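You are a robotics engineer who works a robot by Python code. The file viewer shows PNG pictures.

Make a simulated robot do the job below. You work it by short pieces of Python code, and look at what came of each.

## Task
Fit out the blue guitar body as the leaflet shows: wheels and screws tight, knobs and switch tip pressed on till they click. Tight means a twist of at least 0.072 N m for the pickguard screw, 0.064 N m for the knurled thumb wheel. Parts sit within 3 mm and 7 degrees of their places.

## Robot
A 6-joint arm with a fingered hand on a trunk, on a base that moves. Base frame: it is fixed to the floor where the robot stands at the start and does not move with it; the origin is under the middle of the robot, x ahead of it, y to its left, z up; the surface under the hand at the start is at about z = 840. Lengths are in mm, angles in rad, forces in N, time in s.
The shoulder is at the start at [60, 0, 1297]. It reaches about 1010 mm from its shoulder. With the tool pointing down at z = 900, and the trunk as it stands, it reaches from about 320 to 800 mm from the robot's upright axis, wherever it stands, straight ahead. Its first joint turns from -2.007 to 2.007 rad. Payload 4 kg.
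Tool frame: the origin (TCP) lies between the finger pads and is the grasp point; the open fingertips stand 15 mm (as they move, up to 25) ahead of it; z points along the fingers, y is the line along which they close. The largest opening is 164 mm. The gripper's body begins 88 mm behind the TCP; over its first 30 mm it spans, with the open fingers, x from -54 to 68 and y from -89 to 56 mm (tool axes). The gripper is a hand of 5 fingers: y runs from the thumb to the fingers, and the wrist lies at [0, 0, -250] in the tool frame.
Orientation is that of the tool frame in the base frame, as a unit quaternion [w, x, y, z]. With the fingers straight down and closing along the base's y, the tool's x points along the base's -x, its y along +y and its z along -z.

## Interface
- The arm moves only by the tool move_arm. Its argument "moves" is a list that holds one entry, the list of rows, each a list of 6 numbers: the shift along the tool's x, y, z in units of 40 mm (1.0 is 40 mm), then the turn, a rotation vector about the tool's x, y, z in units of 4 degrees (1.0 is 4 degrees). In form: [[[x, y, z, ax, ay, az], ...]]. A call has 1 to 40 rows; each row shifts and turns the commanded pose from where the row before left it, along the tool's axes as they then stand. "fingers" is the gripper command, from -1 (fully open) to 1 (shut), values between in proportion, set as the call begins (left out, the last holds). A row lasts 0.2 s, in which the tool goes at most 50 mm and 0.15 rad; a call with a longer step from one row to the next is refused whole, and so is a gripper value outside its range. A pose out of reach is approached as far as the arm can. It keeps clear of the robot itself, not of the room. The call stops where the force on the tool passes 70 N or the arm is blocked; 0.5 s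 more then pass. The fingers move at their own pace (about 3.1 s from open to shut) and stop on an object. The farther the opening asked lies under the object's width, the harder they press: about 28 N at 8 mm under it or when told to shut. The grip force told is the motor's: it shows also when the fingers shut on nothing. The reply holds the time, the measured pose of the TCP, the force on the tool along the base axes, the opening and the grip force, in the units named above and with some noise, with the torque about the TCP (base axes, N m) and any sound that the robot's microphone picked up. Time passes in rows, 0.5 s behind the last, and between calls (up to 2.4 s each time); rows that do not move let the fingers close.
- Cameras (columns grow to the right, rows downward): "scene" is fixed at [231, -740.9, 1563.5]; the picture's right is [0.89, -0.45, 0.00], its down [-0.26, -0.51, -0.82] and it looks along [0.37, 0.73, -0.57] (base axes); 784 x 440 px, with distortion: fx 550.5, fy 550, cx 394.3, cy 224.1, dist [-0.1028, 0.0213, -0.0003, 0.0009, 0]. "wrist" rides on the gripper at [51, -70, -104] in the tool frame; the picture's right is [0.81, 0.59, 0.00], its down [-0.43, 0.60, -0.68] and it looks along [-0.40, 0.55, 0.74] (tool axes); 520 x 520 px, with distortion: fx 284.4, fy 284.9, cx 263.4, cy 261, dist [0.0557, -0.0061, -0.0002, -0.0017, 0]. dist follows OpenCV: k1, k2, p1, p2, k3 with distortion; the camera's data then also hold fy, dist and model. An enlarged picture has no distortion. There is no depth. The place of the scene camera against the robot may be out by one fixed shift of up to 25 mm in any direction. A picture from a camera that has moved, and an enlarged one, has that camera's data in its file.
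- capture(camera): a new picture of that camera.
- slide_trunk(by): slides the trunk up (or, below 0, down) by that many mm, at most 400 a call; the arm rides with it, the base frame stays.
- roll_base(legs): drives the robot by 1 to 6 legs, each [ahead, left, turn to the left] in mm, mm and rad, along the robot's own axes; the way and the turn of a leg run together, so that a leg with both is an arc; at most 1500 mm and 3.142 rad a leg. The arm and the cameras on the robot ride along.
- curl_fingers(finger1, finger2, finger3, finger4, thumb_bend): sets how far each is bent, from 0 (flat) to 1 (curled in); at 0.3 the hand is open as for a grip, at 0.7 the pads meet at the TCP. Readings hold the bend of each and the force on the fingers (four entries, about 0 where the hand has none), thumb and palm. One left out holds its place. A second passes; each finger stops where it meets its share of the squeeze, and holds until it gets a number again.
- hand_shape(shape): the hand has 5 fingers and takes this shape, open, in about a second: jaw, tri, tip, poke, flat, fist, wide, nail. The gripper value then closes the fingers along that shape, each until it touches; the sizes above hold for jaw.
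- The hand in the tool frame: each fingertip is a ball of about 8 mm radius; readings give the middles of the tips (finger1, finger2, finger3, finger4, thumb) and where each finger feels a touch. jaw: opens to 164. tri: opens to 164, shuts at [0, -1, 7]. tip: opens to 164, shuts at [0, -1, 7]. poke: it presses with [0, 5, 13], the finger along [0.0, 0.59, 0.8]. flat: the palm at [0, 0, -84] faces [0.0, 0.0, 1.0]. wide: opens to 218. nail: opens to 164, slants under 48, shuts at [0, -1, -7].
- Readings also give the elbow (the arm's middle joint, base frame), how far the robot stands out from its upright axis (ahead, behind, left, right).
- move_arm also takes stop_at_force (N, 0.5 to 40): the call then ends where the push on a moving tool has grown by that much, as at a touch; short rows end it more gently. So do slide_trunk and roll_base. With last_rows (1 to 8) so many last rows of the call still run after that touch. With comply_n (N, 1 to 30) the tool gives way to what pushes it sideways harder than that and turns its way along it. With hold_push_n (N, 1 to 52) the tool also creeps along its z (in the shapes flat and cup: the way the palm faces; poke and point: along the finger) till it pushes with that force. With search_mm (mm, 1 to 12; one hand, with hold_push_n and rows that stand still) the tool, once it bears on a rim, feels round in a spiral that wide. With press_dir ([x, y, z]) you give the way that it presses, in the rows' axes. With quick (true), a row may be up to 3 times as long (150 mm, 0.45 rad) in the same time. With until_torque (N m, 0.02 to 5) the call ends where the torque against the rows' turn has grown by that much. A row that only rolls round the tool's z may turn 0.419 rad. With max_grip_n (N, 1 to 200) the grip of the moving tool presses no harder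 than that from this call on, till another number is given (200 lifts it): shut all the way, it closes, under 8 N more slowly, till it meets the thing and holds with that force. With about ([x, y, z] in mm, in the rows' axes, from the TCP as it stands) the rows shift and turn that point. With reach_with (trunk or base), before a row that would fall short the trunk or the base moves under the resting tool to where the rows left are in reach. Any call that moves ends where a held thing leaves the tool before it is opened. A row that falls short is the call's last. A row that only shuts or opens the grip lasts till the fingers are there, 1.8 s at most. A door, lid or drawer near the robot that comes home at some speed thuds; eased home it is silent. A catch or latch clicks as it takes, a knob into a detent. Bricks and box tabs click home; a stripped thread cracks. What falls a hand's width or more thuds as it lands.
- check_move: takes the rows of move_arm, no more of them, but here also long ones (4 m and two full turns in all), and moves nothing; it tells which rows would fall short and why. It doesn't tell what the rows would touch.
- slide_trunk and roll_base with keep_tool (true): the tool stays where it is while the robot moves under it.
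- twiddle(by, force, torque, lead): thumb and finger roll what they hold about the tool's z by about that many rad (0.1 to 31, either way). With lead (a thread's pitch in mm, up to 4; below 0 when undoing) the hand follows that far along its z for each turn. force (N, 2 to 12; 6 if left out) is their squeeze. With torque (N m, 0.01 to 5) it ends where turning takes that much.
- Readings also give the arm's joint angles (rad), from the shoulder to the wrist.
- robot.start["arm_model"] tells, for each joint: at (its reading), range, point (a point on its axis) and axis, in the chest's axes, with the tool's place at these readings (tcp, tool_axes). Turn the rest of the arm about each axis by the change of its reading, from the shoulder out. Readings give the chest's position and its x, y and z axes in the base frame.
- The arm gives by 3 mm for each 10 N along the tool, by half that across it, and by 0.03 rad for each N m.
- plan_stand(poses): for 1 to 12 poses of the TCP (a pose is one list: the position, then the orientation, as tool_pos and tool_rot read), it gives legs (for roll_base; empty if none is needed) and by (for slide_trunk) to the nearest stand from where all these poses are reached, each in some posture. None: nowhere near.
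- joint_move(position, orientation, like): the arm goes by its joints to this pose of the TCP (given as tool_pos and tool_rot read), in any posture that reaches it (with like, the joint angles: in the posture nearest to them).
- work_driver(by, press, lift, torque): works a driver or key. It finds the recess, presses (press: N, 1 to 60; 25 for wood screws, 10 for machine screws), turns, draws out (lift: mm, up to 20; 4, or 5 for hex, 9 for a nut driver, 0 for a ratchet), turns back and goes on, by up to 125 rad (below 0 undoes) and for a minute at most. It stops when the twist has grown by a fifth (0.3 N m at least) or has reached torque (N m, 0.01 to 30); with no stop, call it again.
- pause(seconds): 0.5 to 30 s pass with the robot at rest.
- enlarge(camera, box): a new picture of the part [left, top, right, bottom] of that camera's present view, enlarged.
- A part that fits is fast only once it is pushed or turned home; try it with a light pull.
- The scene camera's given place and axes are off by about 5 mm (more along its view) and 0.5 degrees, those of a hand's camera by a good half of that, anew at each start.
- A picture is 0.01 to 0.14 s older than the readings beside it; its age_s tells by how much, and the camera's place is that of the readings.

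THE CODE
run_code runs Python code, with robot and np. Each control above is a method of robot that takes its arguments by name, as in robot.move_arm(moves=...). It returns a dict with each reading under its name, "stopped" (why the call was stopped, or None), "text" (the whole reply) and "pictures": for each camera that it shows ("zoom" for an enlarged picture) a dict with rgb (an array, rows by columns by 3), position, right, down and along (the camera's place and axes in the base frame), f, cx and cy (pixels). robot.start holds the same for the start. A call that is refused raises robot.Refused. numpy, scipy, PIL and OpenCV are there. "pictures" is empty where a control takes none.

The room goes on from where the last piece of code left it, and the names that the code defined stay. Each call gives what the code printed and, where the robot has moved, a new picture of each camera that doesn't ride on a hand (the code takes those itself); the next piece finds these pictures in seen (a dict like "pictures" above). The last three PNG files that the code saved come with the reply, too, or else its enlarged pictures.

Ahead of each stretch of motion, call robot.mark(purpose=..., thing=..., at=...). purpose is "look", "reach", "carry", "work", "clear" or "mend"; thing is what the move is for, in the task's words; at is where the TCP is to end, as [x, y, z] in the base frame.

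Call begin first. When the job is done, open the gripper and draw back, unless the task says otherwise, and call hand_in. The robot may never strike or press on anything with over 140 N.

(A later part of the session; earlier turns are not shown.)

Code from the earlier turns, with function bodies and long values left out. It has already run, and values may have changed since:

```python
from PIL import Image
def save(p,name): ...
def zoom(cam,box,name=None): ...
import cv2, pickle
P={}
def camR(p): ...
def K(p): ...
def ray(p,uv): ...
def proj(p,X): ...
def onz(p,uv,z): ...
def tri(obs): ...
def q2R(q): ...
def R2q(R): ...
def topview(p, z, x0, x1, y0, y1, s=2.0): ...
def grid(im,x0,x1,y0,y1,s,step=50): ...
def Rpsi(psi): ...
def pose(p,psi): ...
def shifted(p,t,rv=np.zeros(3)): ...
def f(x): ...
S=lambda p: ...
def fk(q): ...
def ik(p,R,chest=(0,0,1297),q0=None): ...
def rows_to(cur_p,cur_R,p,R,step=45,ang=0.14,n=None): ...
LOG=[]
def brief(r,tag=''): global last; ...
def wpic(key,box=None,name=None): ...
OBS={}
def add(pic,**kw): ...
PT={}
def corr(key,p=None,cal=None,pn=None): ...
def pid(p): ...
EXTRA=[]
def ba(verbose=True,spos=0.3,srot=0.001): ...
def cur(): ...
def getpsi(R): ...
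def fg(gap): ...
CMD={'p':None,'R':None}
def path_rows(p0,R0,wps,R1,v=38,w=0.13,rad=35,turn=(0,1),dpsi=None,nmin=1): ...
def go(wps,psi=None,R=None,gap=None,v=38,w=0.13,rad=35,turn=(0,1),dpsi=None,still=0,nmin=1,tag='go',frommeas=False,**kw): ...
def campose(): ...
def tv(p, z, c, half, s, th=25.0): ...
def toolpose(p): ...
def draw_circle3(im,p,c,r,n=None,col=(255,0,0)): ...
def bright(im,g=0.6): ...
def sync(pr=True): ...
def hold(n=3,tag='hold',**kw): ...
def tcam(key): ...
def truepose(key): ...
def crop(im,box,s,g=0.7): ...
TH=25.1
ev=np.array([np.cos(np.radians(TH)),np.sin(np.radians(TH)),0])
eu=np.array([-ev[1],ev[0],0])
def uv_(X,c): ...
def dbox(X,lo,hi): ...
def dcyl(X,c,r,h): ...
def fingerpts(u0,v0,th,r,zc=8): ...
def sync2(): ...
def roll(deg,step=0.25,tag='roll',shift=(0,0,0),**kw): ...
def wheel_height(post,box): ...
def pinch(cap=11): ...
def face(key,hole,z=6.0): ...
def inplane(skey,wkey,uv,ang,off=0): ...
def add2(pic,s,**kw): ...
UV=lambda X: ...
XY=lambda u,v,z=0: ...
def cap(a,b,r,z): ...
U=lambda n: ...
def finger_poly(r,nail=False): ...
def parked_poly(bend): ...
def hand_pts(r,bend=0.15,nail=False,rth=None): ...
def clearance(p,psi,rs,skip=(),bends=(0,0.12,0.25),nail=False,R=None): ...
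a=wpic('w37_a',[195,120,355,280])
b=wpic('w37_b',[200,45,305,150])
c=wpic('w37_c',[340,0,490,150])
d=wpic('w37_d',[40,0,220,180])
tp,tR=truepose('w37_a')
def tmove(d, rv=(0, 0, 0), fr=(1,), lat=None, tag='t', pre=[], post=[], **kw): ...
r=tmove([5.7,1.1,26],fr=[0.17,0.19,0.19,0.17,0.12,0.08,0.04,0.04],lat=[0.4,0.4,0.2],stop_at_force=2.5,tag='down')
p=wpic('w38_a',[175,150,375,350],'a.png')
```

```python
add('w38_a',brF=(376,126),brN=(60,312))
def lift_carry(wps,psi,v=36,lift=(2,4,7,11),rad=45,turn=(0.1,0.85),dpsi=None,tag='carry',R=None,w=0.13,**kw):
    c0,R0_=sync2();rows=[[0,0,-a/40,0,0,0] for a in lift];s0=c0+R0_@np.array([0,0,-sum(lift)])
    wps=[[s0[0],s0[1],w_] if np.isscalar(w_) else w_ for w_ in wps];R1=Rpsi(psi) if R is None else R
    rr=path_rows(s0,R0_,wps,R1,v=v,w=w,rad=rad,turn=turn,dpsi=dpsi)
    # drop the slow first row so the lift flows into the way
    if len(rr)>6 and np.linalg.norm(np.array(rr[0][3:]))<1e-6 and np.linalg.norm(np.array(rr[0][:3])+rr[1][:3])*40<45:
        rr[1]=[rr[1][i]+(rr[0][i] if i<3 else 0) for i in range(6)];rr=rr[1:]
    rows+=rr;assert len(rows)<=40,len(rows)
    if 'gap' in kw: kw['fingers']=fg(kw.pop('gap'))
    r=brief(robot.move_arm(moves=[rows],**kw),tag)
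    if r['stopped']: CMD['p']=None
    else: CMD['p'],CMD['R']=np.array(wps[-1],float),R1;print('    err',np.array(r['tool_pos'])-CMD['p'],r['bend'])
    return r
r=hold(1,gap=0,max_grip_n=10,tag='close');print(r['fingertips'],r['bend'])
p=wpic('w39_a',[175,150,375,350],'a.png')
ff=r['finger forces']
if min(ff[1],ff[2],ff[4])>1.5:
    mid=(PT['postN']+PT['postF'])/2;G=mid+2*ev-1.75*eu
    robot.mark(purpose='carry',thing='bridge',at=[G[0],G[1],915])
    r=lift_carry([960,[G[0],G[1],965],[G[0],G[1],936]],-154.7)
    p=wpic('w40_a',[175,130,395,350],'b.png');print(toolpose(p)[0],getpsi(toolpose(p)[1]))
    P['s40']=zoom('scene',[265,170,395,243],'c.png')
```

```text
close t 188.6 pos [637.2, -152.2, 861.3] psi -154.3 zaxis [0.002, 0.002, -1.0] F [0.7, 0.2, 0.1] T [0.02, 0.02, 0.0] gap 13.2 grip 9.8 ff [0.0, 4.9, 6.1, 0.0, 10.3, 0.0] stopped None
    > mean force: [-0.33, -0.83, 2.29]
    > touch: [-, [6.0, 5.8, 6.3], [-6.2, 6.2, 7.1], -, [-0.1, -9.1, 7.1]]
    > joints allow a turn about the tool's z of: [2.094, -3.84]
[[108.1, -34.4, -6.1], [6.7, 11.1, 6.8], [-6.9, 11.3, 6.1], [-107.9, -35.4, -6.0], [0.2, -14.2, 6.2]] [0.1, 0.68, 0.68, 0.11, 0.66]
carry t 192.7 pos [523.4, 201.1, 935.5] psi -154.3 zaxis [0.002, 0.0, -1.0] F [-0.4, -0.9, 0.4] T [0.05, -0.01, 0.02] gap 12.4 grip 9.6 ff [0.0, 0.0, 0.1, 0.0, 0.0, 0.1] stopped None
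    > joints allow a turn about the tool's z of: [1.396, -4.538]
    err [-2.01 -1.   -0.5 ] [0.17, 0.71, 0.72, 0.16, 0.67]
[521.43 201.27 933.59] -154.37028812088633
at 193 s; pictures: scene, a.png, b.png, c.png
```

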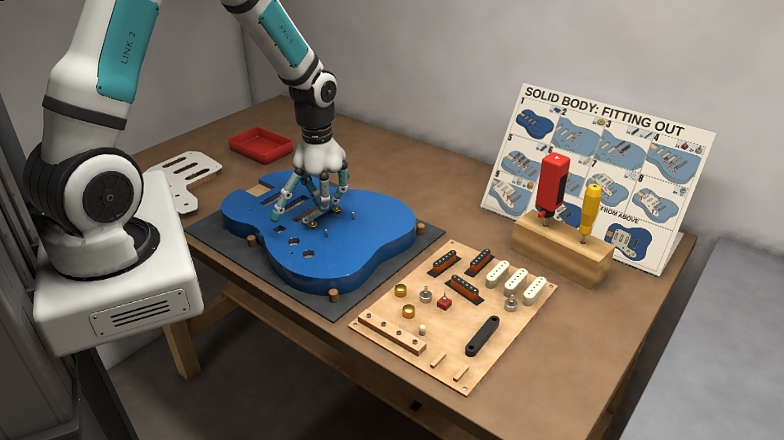

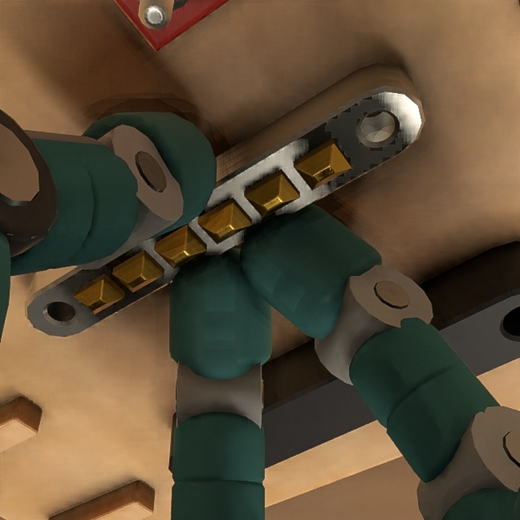

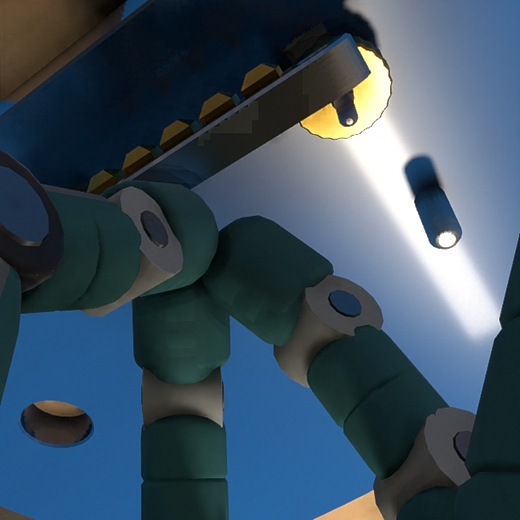

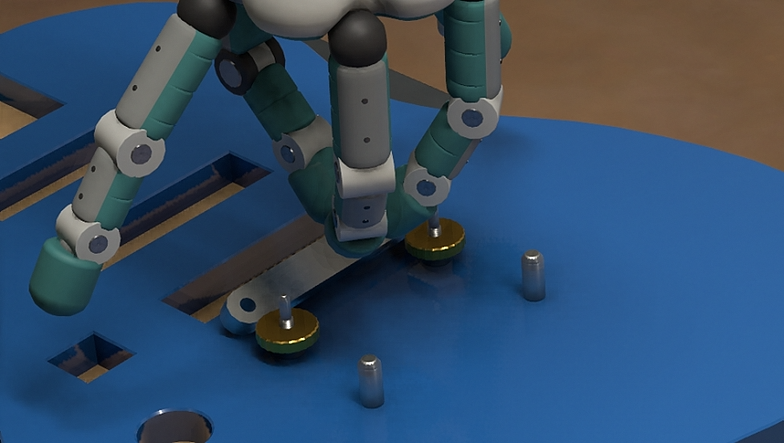

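```python
wpic('w40',name='a.png')
wpic('w40_b',[270,120,370,220],'b.png')
Image.fromarray(crop(P['s40']['rgb'],[150,170,500,400],3,0.7)).save('c.png')
print(LOG[-1][1]['text'])
```

```text
t: 192.7
tool_pos: [523.4, 201.1, 935.5]
tool_rot: [0.0, 0.975, 0.222, 0.001]
wrist_force: [-0.4, -0.9, 0.4]
wrist_torque: [0.05, -0.01, 0.02]
finger_gap: 12.4
finger_force: 9.6
shape: tip
bend: [0.17, 0.71, 0.72, 0.16, 0.67]
finger forces: [0.0, 0.0, 0.1, 0.0, 0.0, 0.1]
fingertips: [[99.2, -31.9, 0.1], [7.3, 5.2, 2.2], [-6.3, 3.4, 2.8], [-99.8, -33.3, 0.4], [0.4, -7.0, 1.6]]
joint angles: [-0.499, 0.443, 0.0, 2.105, 0.002, 0.59, 1.621]
elbow: [293.9, 73.8, 1502.5]
joints allow a turn about the tool's z of: [1.396, -4.538]
trunk travel left (down, up): [-726.0, 264.0]
robot x, y, heading: [69.4, -11.7, 0.006]
stands out: [542.0, 335.0, 330.0, 308.0]
chest position: [71.4, -12.7, 1198.3]
chest axes: [[1.0, 0.0019, -0.0011], [-0.0019, 1.0, -0.0016], [0.0011, 0.0016, 1.0]]
at 193 s; pictures: a.png, b.png, c.png
```

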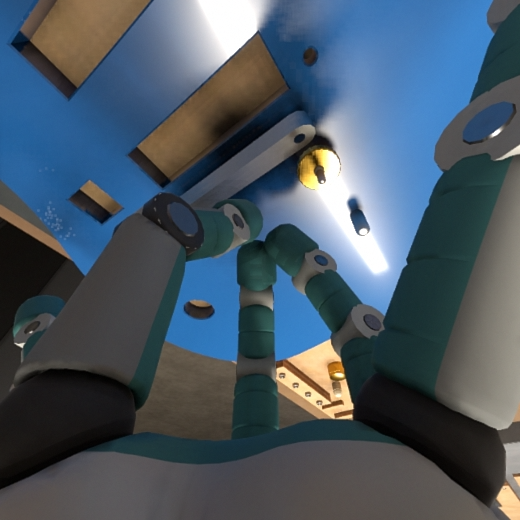

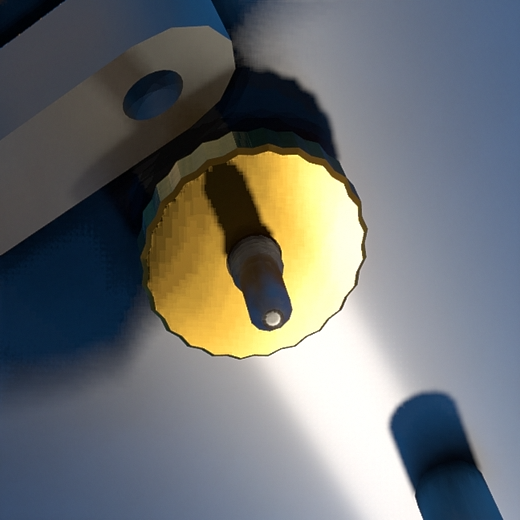

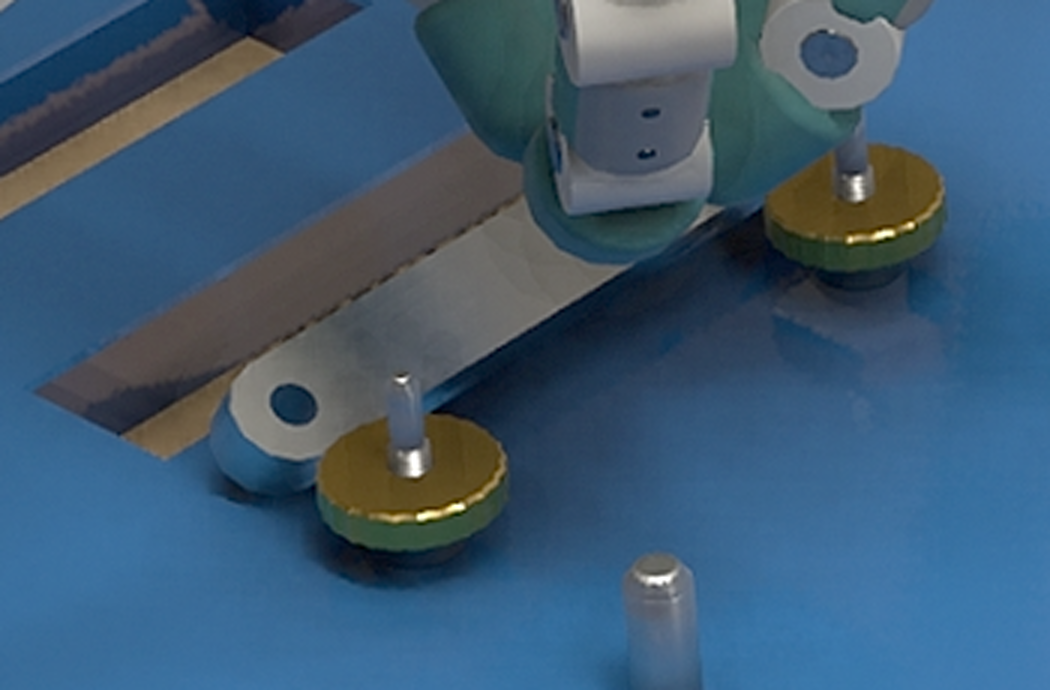

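```python
P['s41']=zoom('scene',[265,180,395,253]);Image.fromarray(crop(P['s41']['rgb'],[150,110,500,340],3,0.7)).save('c.png')
p=wpic('w41_a',[165,90,335,260]);Image.fromarray(crop(p['rgb'],[0,0,520,420],2,0.65)).save('a.png')
p=wpic('w41_b',[255,90,342,177]);Image.fromarray(crop(p['rgb'],[0,0,520,420],2,0.65)).save('b.png')
```

```text
at 193 s; pictures: c.png, a.png, b.png
```

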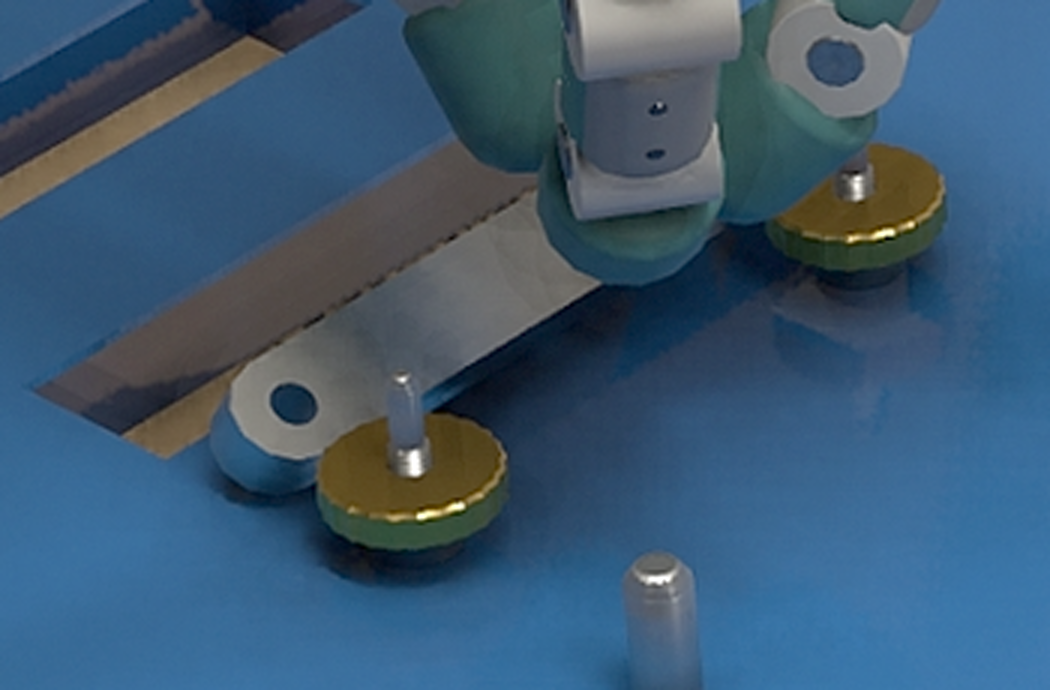

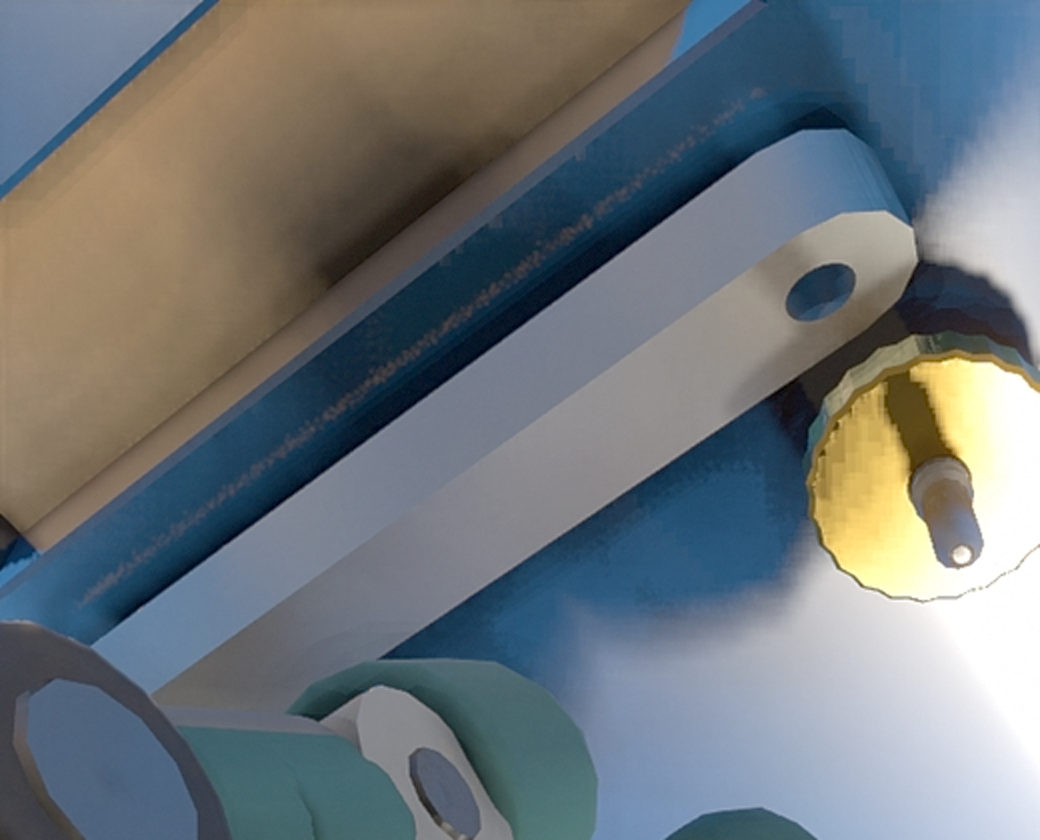

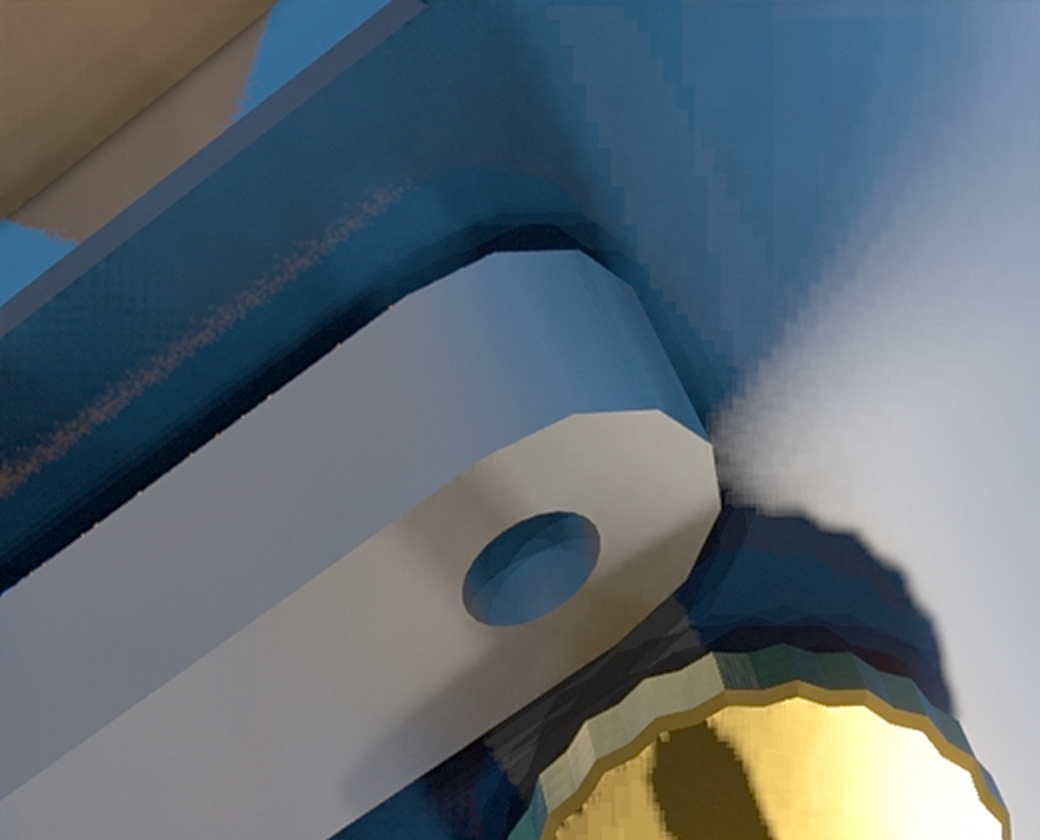

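```python
add('w40_b',postF=(273,319));ba(verbose=False,spos=0.8,srot=0.003)
n_=(150+294/3-.33,110+402/3-.33);f_=(531/2,568/2)
for z in(898,900,901,902,904):
    a=onz(corr('s41'),n_,z);b=onz(corr('w41_b'),f_,z);print(z,UV(a),UV(b),np.linalg.norm(a-b))
def gridtv(key,z,c,half,s,step=20,g=0.8):
    im,back=tv(corr(key),z,XY(c[0],c[1]),half,s,TH);im=bright(im,g);hv,hu=(half,half) if np.isscalar(half) else half
    for u in np.arange(np.ceil((c[0]-hu)/step)*step,c[0]+hu,step):
        x=int(round((c[0]+hu-u)*s));cv2.line(im,(x,0),(x,10),(0,255,0),1);cv2.putText(im,'%d'%u,(x-12,22),0,0.35,(0,255,0),1)
    for v in np.arange(np.ceil((c[1]-hv)/step)*step,c[1]+hv,step):
        y=int(round((c[1]+hv-v)*s));cv2.line(im,(0,y),(10,y),(0,255,0),1);cv2.putText(im,'%d'%v,(12,y+4),0,0.35,(0,255,0),1)
    return im
P['s41w']=zoom('scene',[205,155,435,300])
Image.fromarray(gridtv('s41w',889,(10,560),(190,240),2.2,step=25)).save('a.png')
Image.fromarray(gridtv('w41_a',889,(-15,560),(55,45),7,step=10)).save('b.png')
```

```text
wrist [ 2.82 -0.5   1.07] [ 0.23 -0.13 -0.13] sd [0.34 0.88 0.98] [0.1  0.11 0.1 ]
scene [ -1.07   9.73 -21.29] [0.32 0.2  0.53] cost 59.470735568334064 642
  off w3_b p1b [-3.72  1.43]
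898 [-16.15 524.54 898.  ] [-19.37 596.33 898.  ] 71.863494990691
900 [-18.46 522.59 900.  ] [-18.67 596.54 900.  ] 73.94133843100032
901 [-19.61 521.62 901.  ] [-18.32 596.64 901.  ] 75.02711193236287
902 [-20.77 520.65 902.  ] [-17.96 596.74 902.  ] 76.14235119774281
904 [-23.08 518.7  904.  ] [-17.26 596.94 904.  ] 78.45616778262306
at 193 s; pictures: a.png, b.png
```

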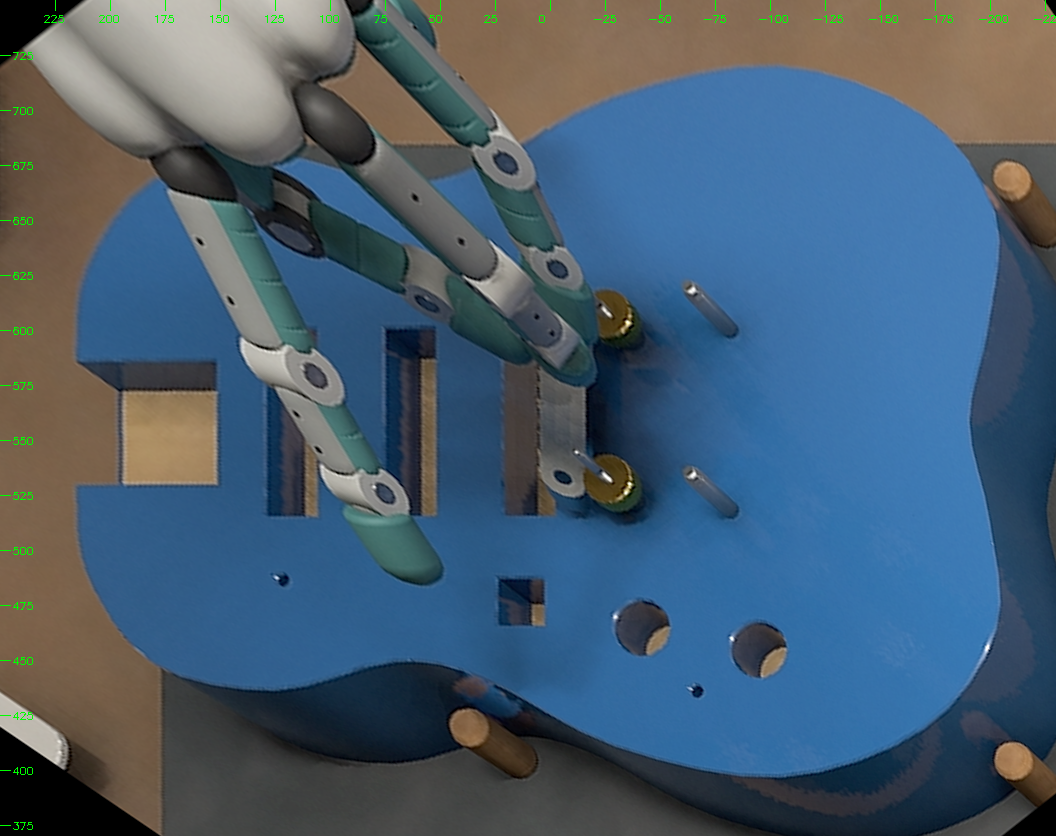

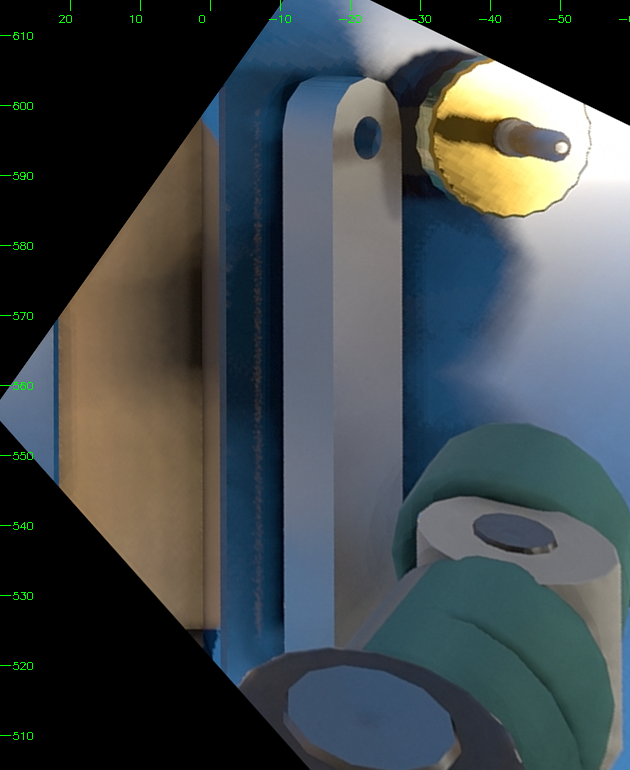

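```python
G=XY(-17.5+22.6,559.5)
robot.mark(purpose='mend',thing='bridge',at=[G[0],G[1],916])
sync2()
r=go([[G[0],G[1],936],[G[0],G[1],924]],psi=-154.9,gap=40,v=14,rad=10,max_grip_n=200,still=1)
print(r['fingertips'],r['bend'])
p=wpic('w42_a',[165,150,405,390],'a.png');print(UV(toolpose(p)[0]),getpsi(toolpose(p)[1]))
P['s42']=zoom('scene',[265,180,395,253],'b.png')
```

```text
go t 194.7 pos [506.1, 241.9, 925.4] psi -154.8 zaxis [0.0, -0.002, -1.0] F [0.3, 0.1, -0.5] T [0.0, 0.03, -0.01] gap 41.6 grip 0.2 ff [0.1, 0.1, 0.1, 0.0, 0.0, 0.1] stopped None
    > joints allow a turn about the tool's z of: [1.222, -4.712]
    err [ 1.6  -0.06  1.4 ]
[[112.3, -36.6, -10.7], [16.0, 22.1, 5.8], [-16.6, 23.0, 6.3], [-111.5, -35.5, -11.3], [0.1, -28.2, 6.2]] [0.0, 0.6, 0.6, 0.0, 0.6]
[  4.61 559.16 923.94] -154.78091775712878
at 195 s; pictures: scene, a.png, b.png
```

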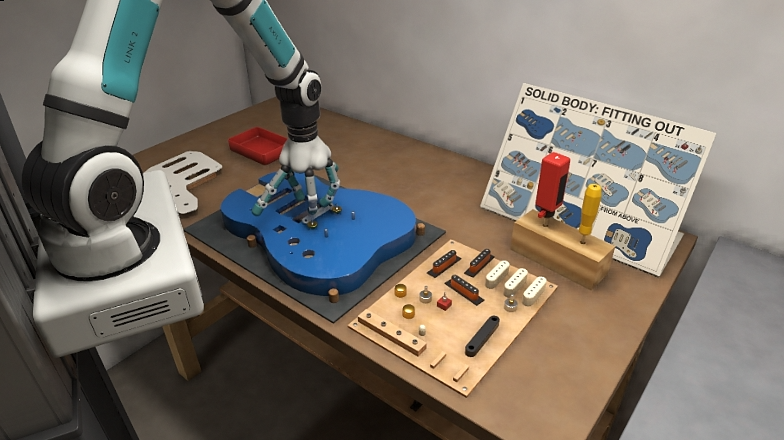

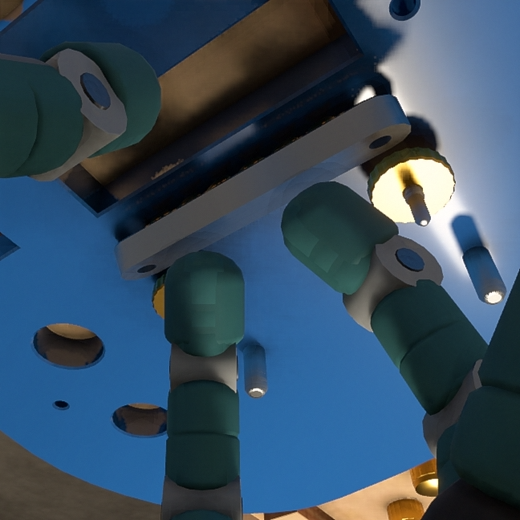

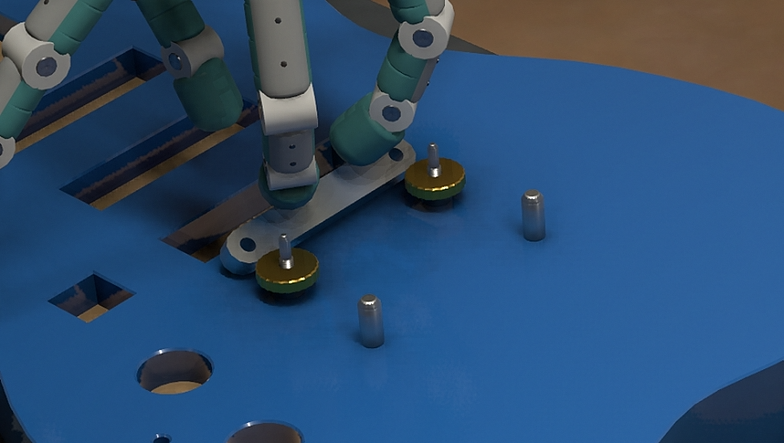

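```python
r=tmove([0,-0.8,10.5],fr=[0.25,0.25,0.15,0.12,0.12,0.11],lat=[0.5,0.5],stop_at_force=2.0,tag='touch')
print(UV(toolpose(campose())[0]))
if r['stopped']:
    robot.mark(purpose='mend',thing='bridge',at=[float(a) for a in XY(5,655.5,916)])
    r=tmove([30,0,0],fr=[0.04,0.08,0.14,0.18,0.2,0.18,0.12,0.06],hold_push_n=3,tag='slide')
p=wpic('w43_a',[165,150,405,390],'a.png');print(UV(toolpose(p)[0]),getpsi(toolpose(p)[1]))
P['s43']=zoom('scene',[265,170,395,243],'b.png')
```

```text
touch t 196.0 pos [505.0, 241.9, 920.5] psi -154.8 zaxis [0.002, -0.002, -1.0] F [0.0, -0.5, 0.8] T [0.01, -0.04, -0.01] gap 39.1 grip 0.0 ff [0.0, 0.3, 0.0, 0.0, 0.1, 0.0] stopped stopped in row 4: the force on the tool changed by as much as was asked; the commanded pose now lies on the row's line, as far along as the tool got
    > touch: [-, [19.1, 19.0, 15.7], -, -, -]
    > joints allow a turn about the tool's z of: [1.222, -4.712]
    > stopped in row 4: the force on the tool changed by as much as was asked; the commanded pose now lies on the row's line, as far along as the tool got
[  7.   560.26 917.93]
slide t 197.9 pos [531.9, 253.7, 921.5] psi -154.8 zaxis [-0.001, -0.004, -1.0] F [-0.7, -0.2, 2.8] T [-0.06, 0.04, -0.04] gap 38.3 grip 0.1 ff [0.1, 0.0, 2.3, 0.0, 0.0, 0.0] stopped None
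    > touch: [-, -, [-18.7, 19.0, 16.5], -, -]
    > joints allow a turn about the tool's z of: [1.222, -4.712]
[  7.38 589.22 919.11] -154.85568736040662
at 198 s; pictures: scene, a.png, b.png
```

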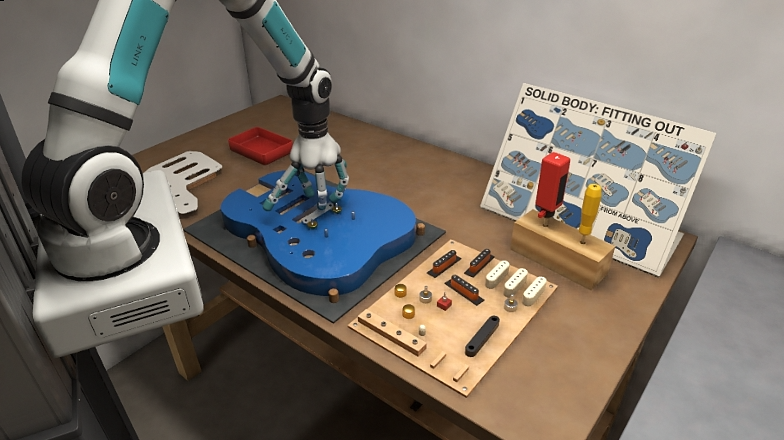

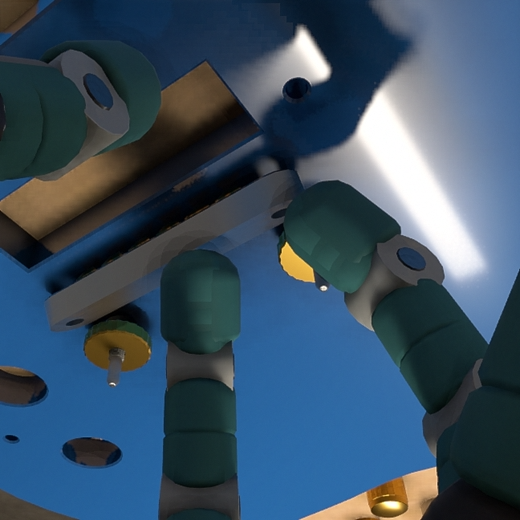

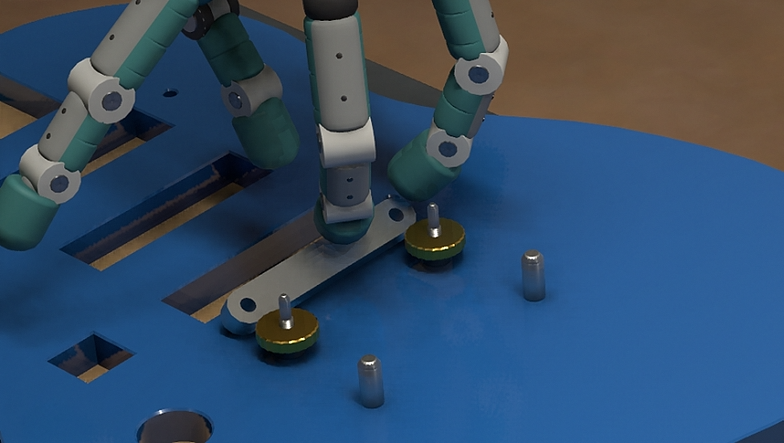

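```python
robot.mark(purpose='mend',thing='bridge',at=[float(a) for a in XY(61,635,914)])
sync2();c0=CMD['p'];G=XY(-17.5+78.5,578+57)
r=go([[c0[0],c0[1],945],[G[0],G[1],945]],psi=-154.9,v=22,rad=15,gap=120)
r=brief(robot.curl_fingers(finger1=0,finger2=0,finger3=0.24,finger4=0,thumb_bend=0),'curl');print(r['fingertips'],r['bend'])
p=wpic('w44',name='a.png');print(UV(toolpose(p)[0]),getpsi(toolpose(p)[1]))
P['s44']=zoom('scene',[265,170,395,243],'b.png')
```

```text
go t 199.8 pos [551.4, 324.3, 945.5] psi -154.8 zaxis [0.0, -0.002, -1.0] F [0.2, 0.5, 0.0] T [0.01, 0.02, -0.01] gap 118.1 grip 0.0 ff [0.0, 0.0, 0.0, 0.0, 0.0, 0.0] stopped None
    > joints allow a turn about the tool's z of: [1.222, -4.712]
    err [ 2.24 -0.31  0.5 ]
curl t 201.0 pos [551.5, 324.2, 945.6] psi -154.8 zaxis [0.002, 0.0, -1.0] F [0.3, 0.7, -0.7] T [0.03, 0.02, 0.03] gap 119.6 grip 0.1 ff [0.1, 0.1, 0.0, 0.1, 0.0, 0.1] stopped None
    > mean force: [-0.14, -0.26, -0.05]
[[109.2, -35.0, -9.5], [63.2, 87.0, -5.6], [-53.8, 74.0, 4.7], [-110.9, -36.7, -11.0], [-0.6, -114.8, -8.7]] [0.09, 0.16, 0.29, 0.02, 0.13]
[ 61.65 635.44 943.59] -154.82830755041508
at 201 s; pictures: scene, a.png, b.png
```

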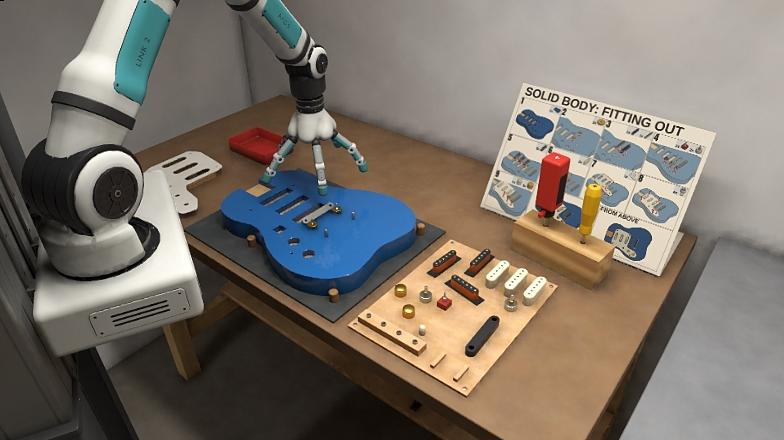

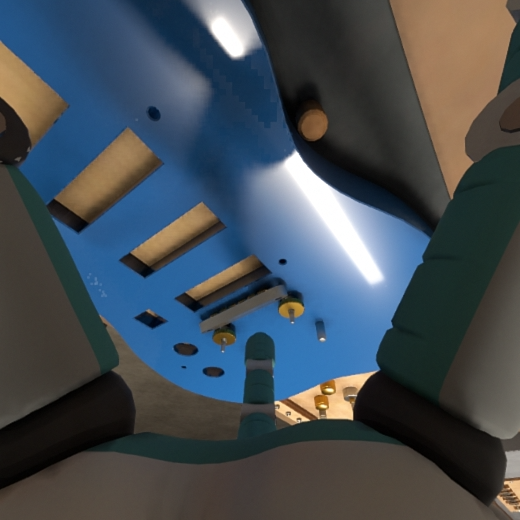

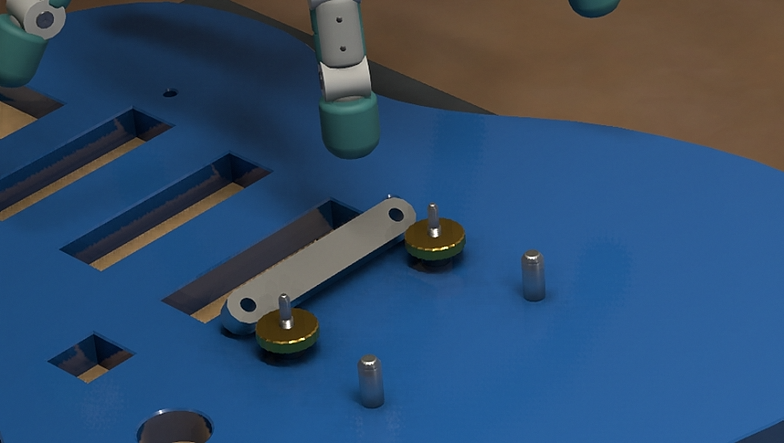

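```python
a=wpic('w44_a',[35,95,235,295]);b=wpic('w44_b',[115,235,285,405]);c=wpic('w44_c',[190,245,340,395])
Image.fromarray(cv2.resize(bright(a['rgb'],0.8),None,fx=2,fy=2,interpolation=cv2.INTER_CUBIC)).save('a.png')
Image.fromarray(cv2.resize(bright(b['rgb'],0.8),None,fx=2,fy=2,interpolation=cv2.INTER_CUBIC)).save('b.png')
Image.fromarray(cv2.resize(bright(c['rgb'],0.8),None,fx=2,fy=2,interpolation=cv2.INTER_CUBIC)).save('c.png')
r=brief(robot.pause(seconds=0.5),'pause');print(r['fingertips'],r['bend'])
```

```text
pause t 201.5 pos [551.5, 324.2, 945.5] psi -154.8 zaxis [0.002, 0.0, -1.0] F [-0.9, 0.1, -0.5] T [0.02, 0.02, -0.02] gap 122.7 grip 0.2 ff [0.0, 0.1, 0.0, 0.0, 0.0, 0.0] stopped None
    > mean force: [0.07, 0.16, 0.0]
[[109.2, -35.0, -9.5], [66.9, 93.6, -9.5], [-57.2, 77.9, 3.1], [-110.9, -36.7, -11.0], [0.5, -118.3, -13.1]] [0.09, 0.09, 0.25, 0.02, 0.0]
at 201 s; pictures: scene, a.png, b.png, c.png
```

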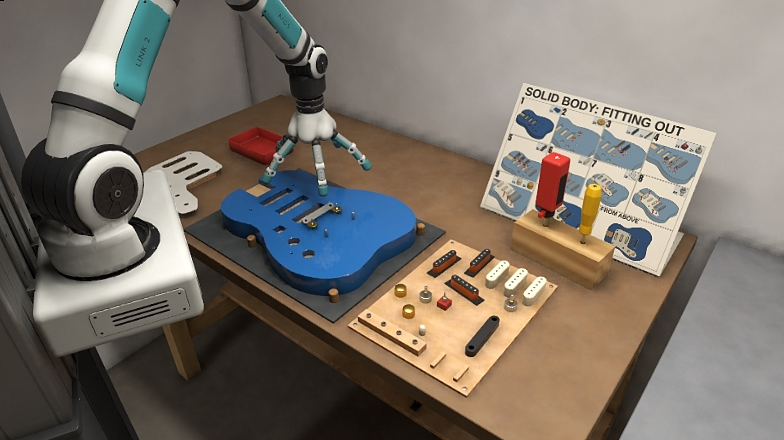

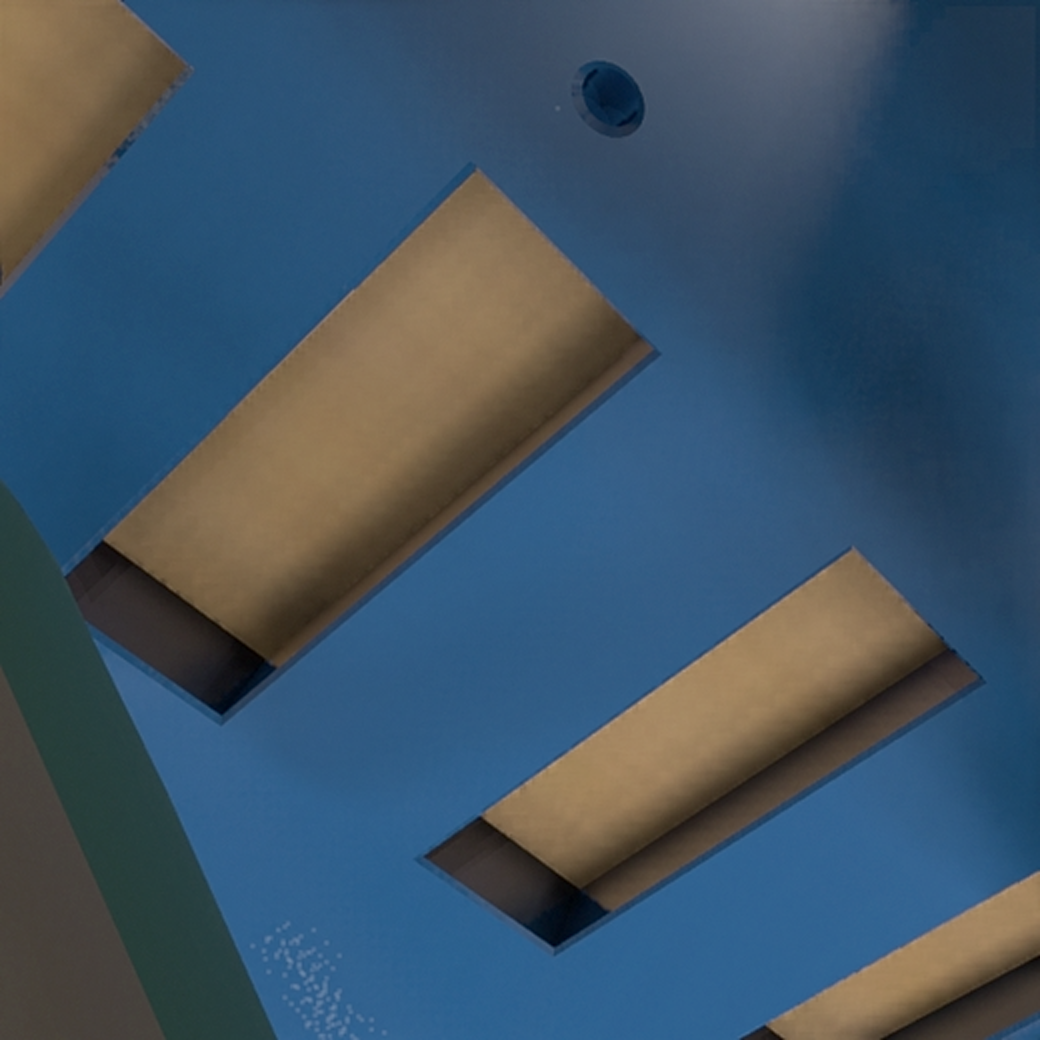

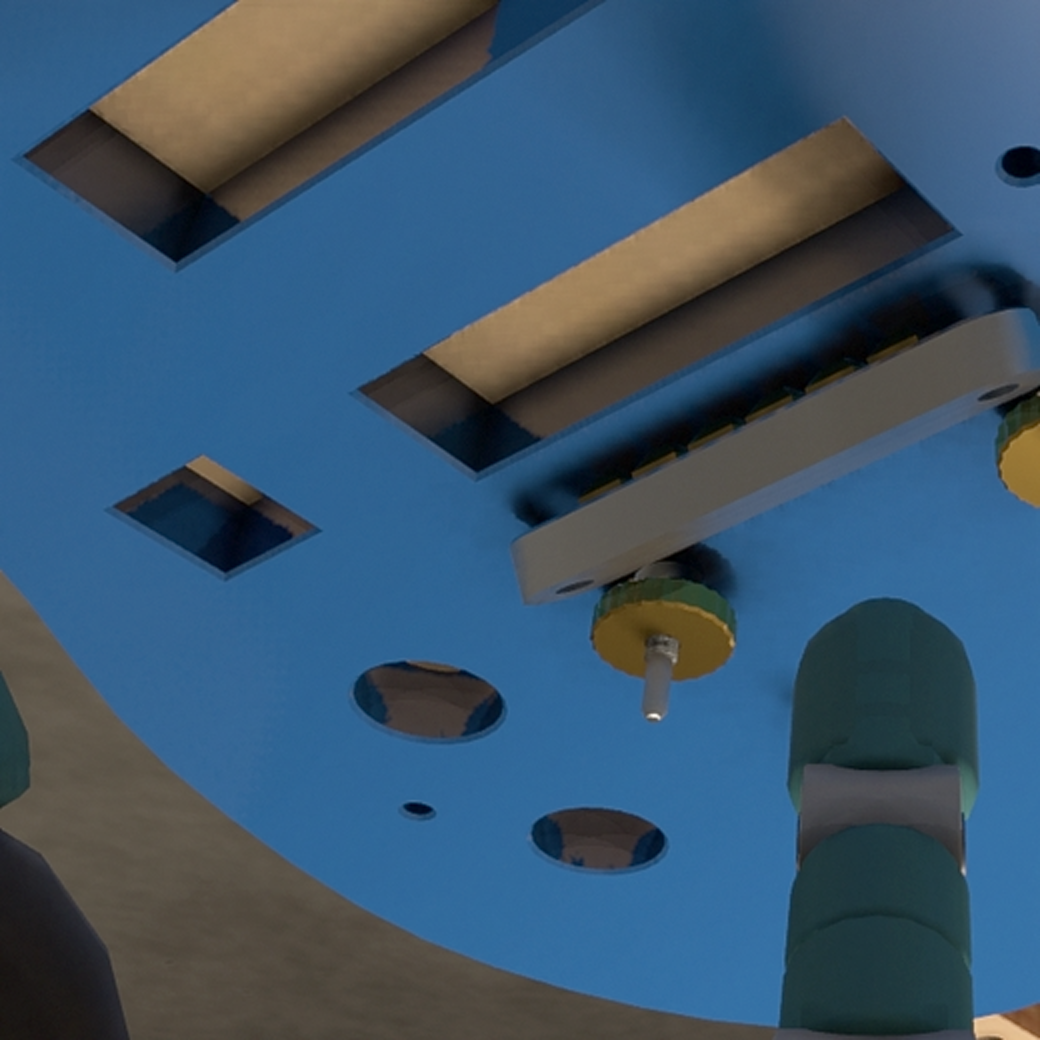

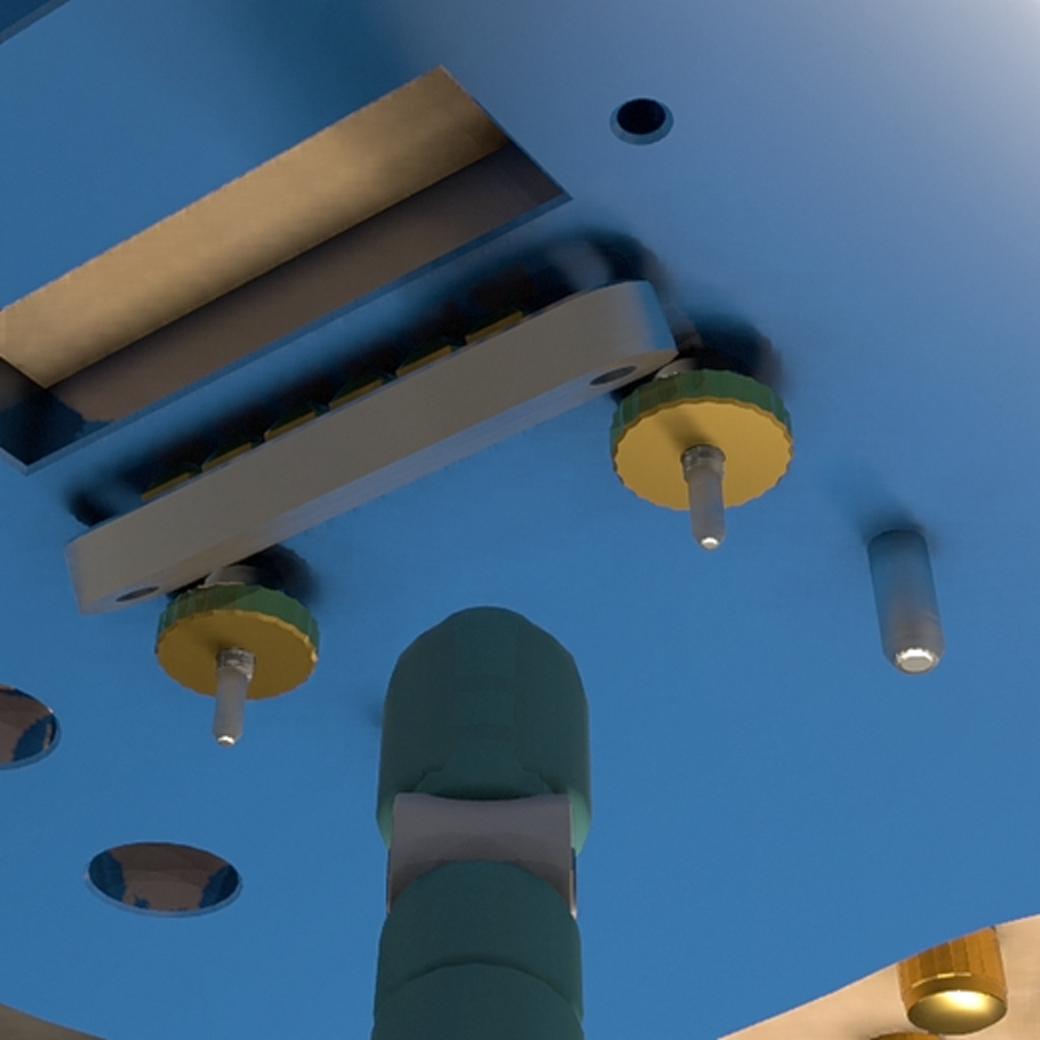

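```python
add2('w44_a',2,h_FL=(608,98),k1FL=(471,162),k1FR=(661,354),k1NR=(221,724),k2FL=(853,546),k2FR=(986,682),k2NR=(554,955),k2NL=(415,858))
add2('w44_b',2,k3FL=(845,117),k3FR=(963,235),k3NR=(477,479),k3NL=(349,393),swFL=(202,455),swFR=(323,531),swNR=(225,579),swNL=(107,510),potA=(428,701),potB=(598,841),h_NR=(418,810),postN=(654,718))
add2('w44_c',2,h_FR=(642,121),postF=(709,544),studF=(916,662))
add('s44',h_FL=(170,93),k1FL=(133,106),k1FR=(175,127),k2FL=(230,151),k2FR=(273,172),k2NL=(58,250),k2NR=(101,271),swFL=(94,331),swFR=(136,354),swNR=(89,383),swNL=(47,361))
add('s_posts',potB=(264,415));add('w23_b',swFL=(33,232),swFR=(146,208),swNR=(193,286),swNL=(86,304))
flat=['h_FL','k1FL','k1FR','k2FL','k2FR','k2NR','k2NL','k3NL','swFL','swFR','swNR','swNL','potA','potB','h_NR']
EXTRA.append(lambda X,c:np.array([X[n][2]-X['h_FR'][2] for n in flat])/0.2)
ba(verbose=False,spos=0.8,srot=0.003)
for n in flat+['h_FR','k3FL','k3FR','postN','postF','studN','studF']: print(n,U(n))
print('k1NR',UV(onz(corr('w44_a'),OBS[('w44_a','k1NR')],PT['h_FR'][2])),'k3NR',UV(onz(corr('w44_b'),OBS[('w44_b','k3NR')],PT['h_FR'][2])))
robot.mark(purpose='mend',thing='bridge',at=[float(a) for a in XY(60.5,731,913)])
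r=tmove([0,1.0,34],fr=[0.15,0.15,0.15,0.15,0.12,0.08,0.05,0.05,0.05,0.05],lat=[0.5,0.5],stop_at_force=2.0,tag='touch')
print(UV(toolpose(campose())[0]),r['fingertips'][2])
if r['stopped']:
    r=tmove([30,0,0],fr=[0.04,0.08,0.14,0.18,0.2,0.18,0.12,0.06],hold_push_n=3,tag='slide')
p=wpic('w45_a',[170,215,370,415],'a.png');print(UV(toolpose(p)[0]),r['fingertips'][2])
P['s45']=zoom('scene',[265,170,395,243],'b.png')
```

```text
wrist [ 2.99 -0.55  1.21] [ 0.21 -0.19 -0.18] sd [0.31 0.81 0.92] [0.09 0.1  0.09]
scene [ -0.87   9.5  -21.2 ] [0.33 0.22 0.53] cost 69.60082232789438 737
  off w3_b p1b [-3.68  1.38]
h_FL [126.16 617.72 888.56]
k1FL [130.23 601.92 888.56]
k1FR [105.7  601.81 888.49]
k2FL [ 76.14 602.23 888.52]
k2FR [ 51.87 602.   888.52]
k2NR [ 51.57 515.89 888.55]
k2NL [ 75.65 515.9  888.46]
k3NL [ 21.53 516.17 888.58]
swFL [ 24.66 488.42 888.56]
swFR [  2.31 488.57 888.49]
swNR [  2.11 466.02 888.57]
swNL [ 24.36 466.31 888.56]
potA [-41.6  465.64 888.44]
potB [-94.66 455.57 888.52]
h_NR [-66.6  436.65 888.6 ]
h_FR [  3.22 615.25 888.54]
k3FL [ 22.24 602.44 888.54]
k3FR [ -2.1  602.49 888.59]
postN [-38.23 522.4  911.8 ]
postF [-38.   596.48 911.79]
studN [-82.08 518.51 906.24]
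studF [-82.17 600.28 906.22]
k1NR [105.41 515.73 888.54] k3NR [ -2.35 516.5  888.54]
touch t 203.9 pos [550.8, 322.2, 911.2] psi -154.8 zaxis [0.0, -0.002, -1.0] F [0.2, -0.5, 0.2] T [-0.09, 0.0, 0.01] gap 122.7 grip 0.3 ff [0.0, 0.0, 0.7, 0.0, 0.0, 0.1] stopped None
    > touch: [-, -, [-58.4, 74.6, 8.3], -, -]
    > joints allow a turn about the tool's z of: [1.222, -4.712]
[ 61.73 636.18 910.42] [-58.2, 79.3, 2.9]
[ 61.73 636.18 910.42] [-58.2, 79.3, 2.9]
at 204 s; pictures: scene, a.png, b.png
```

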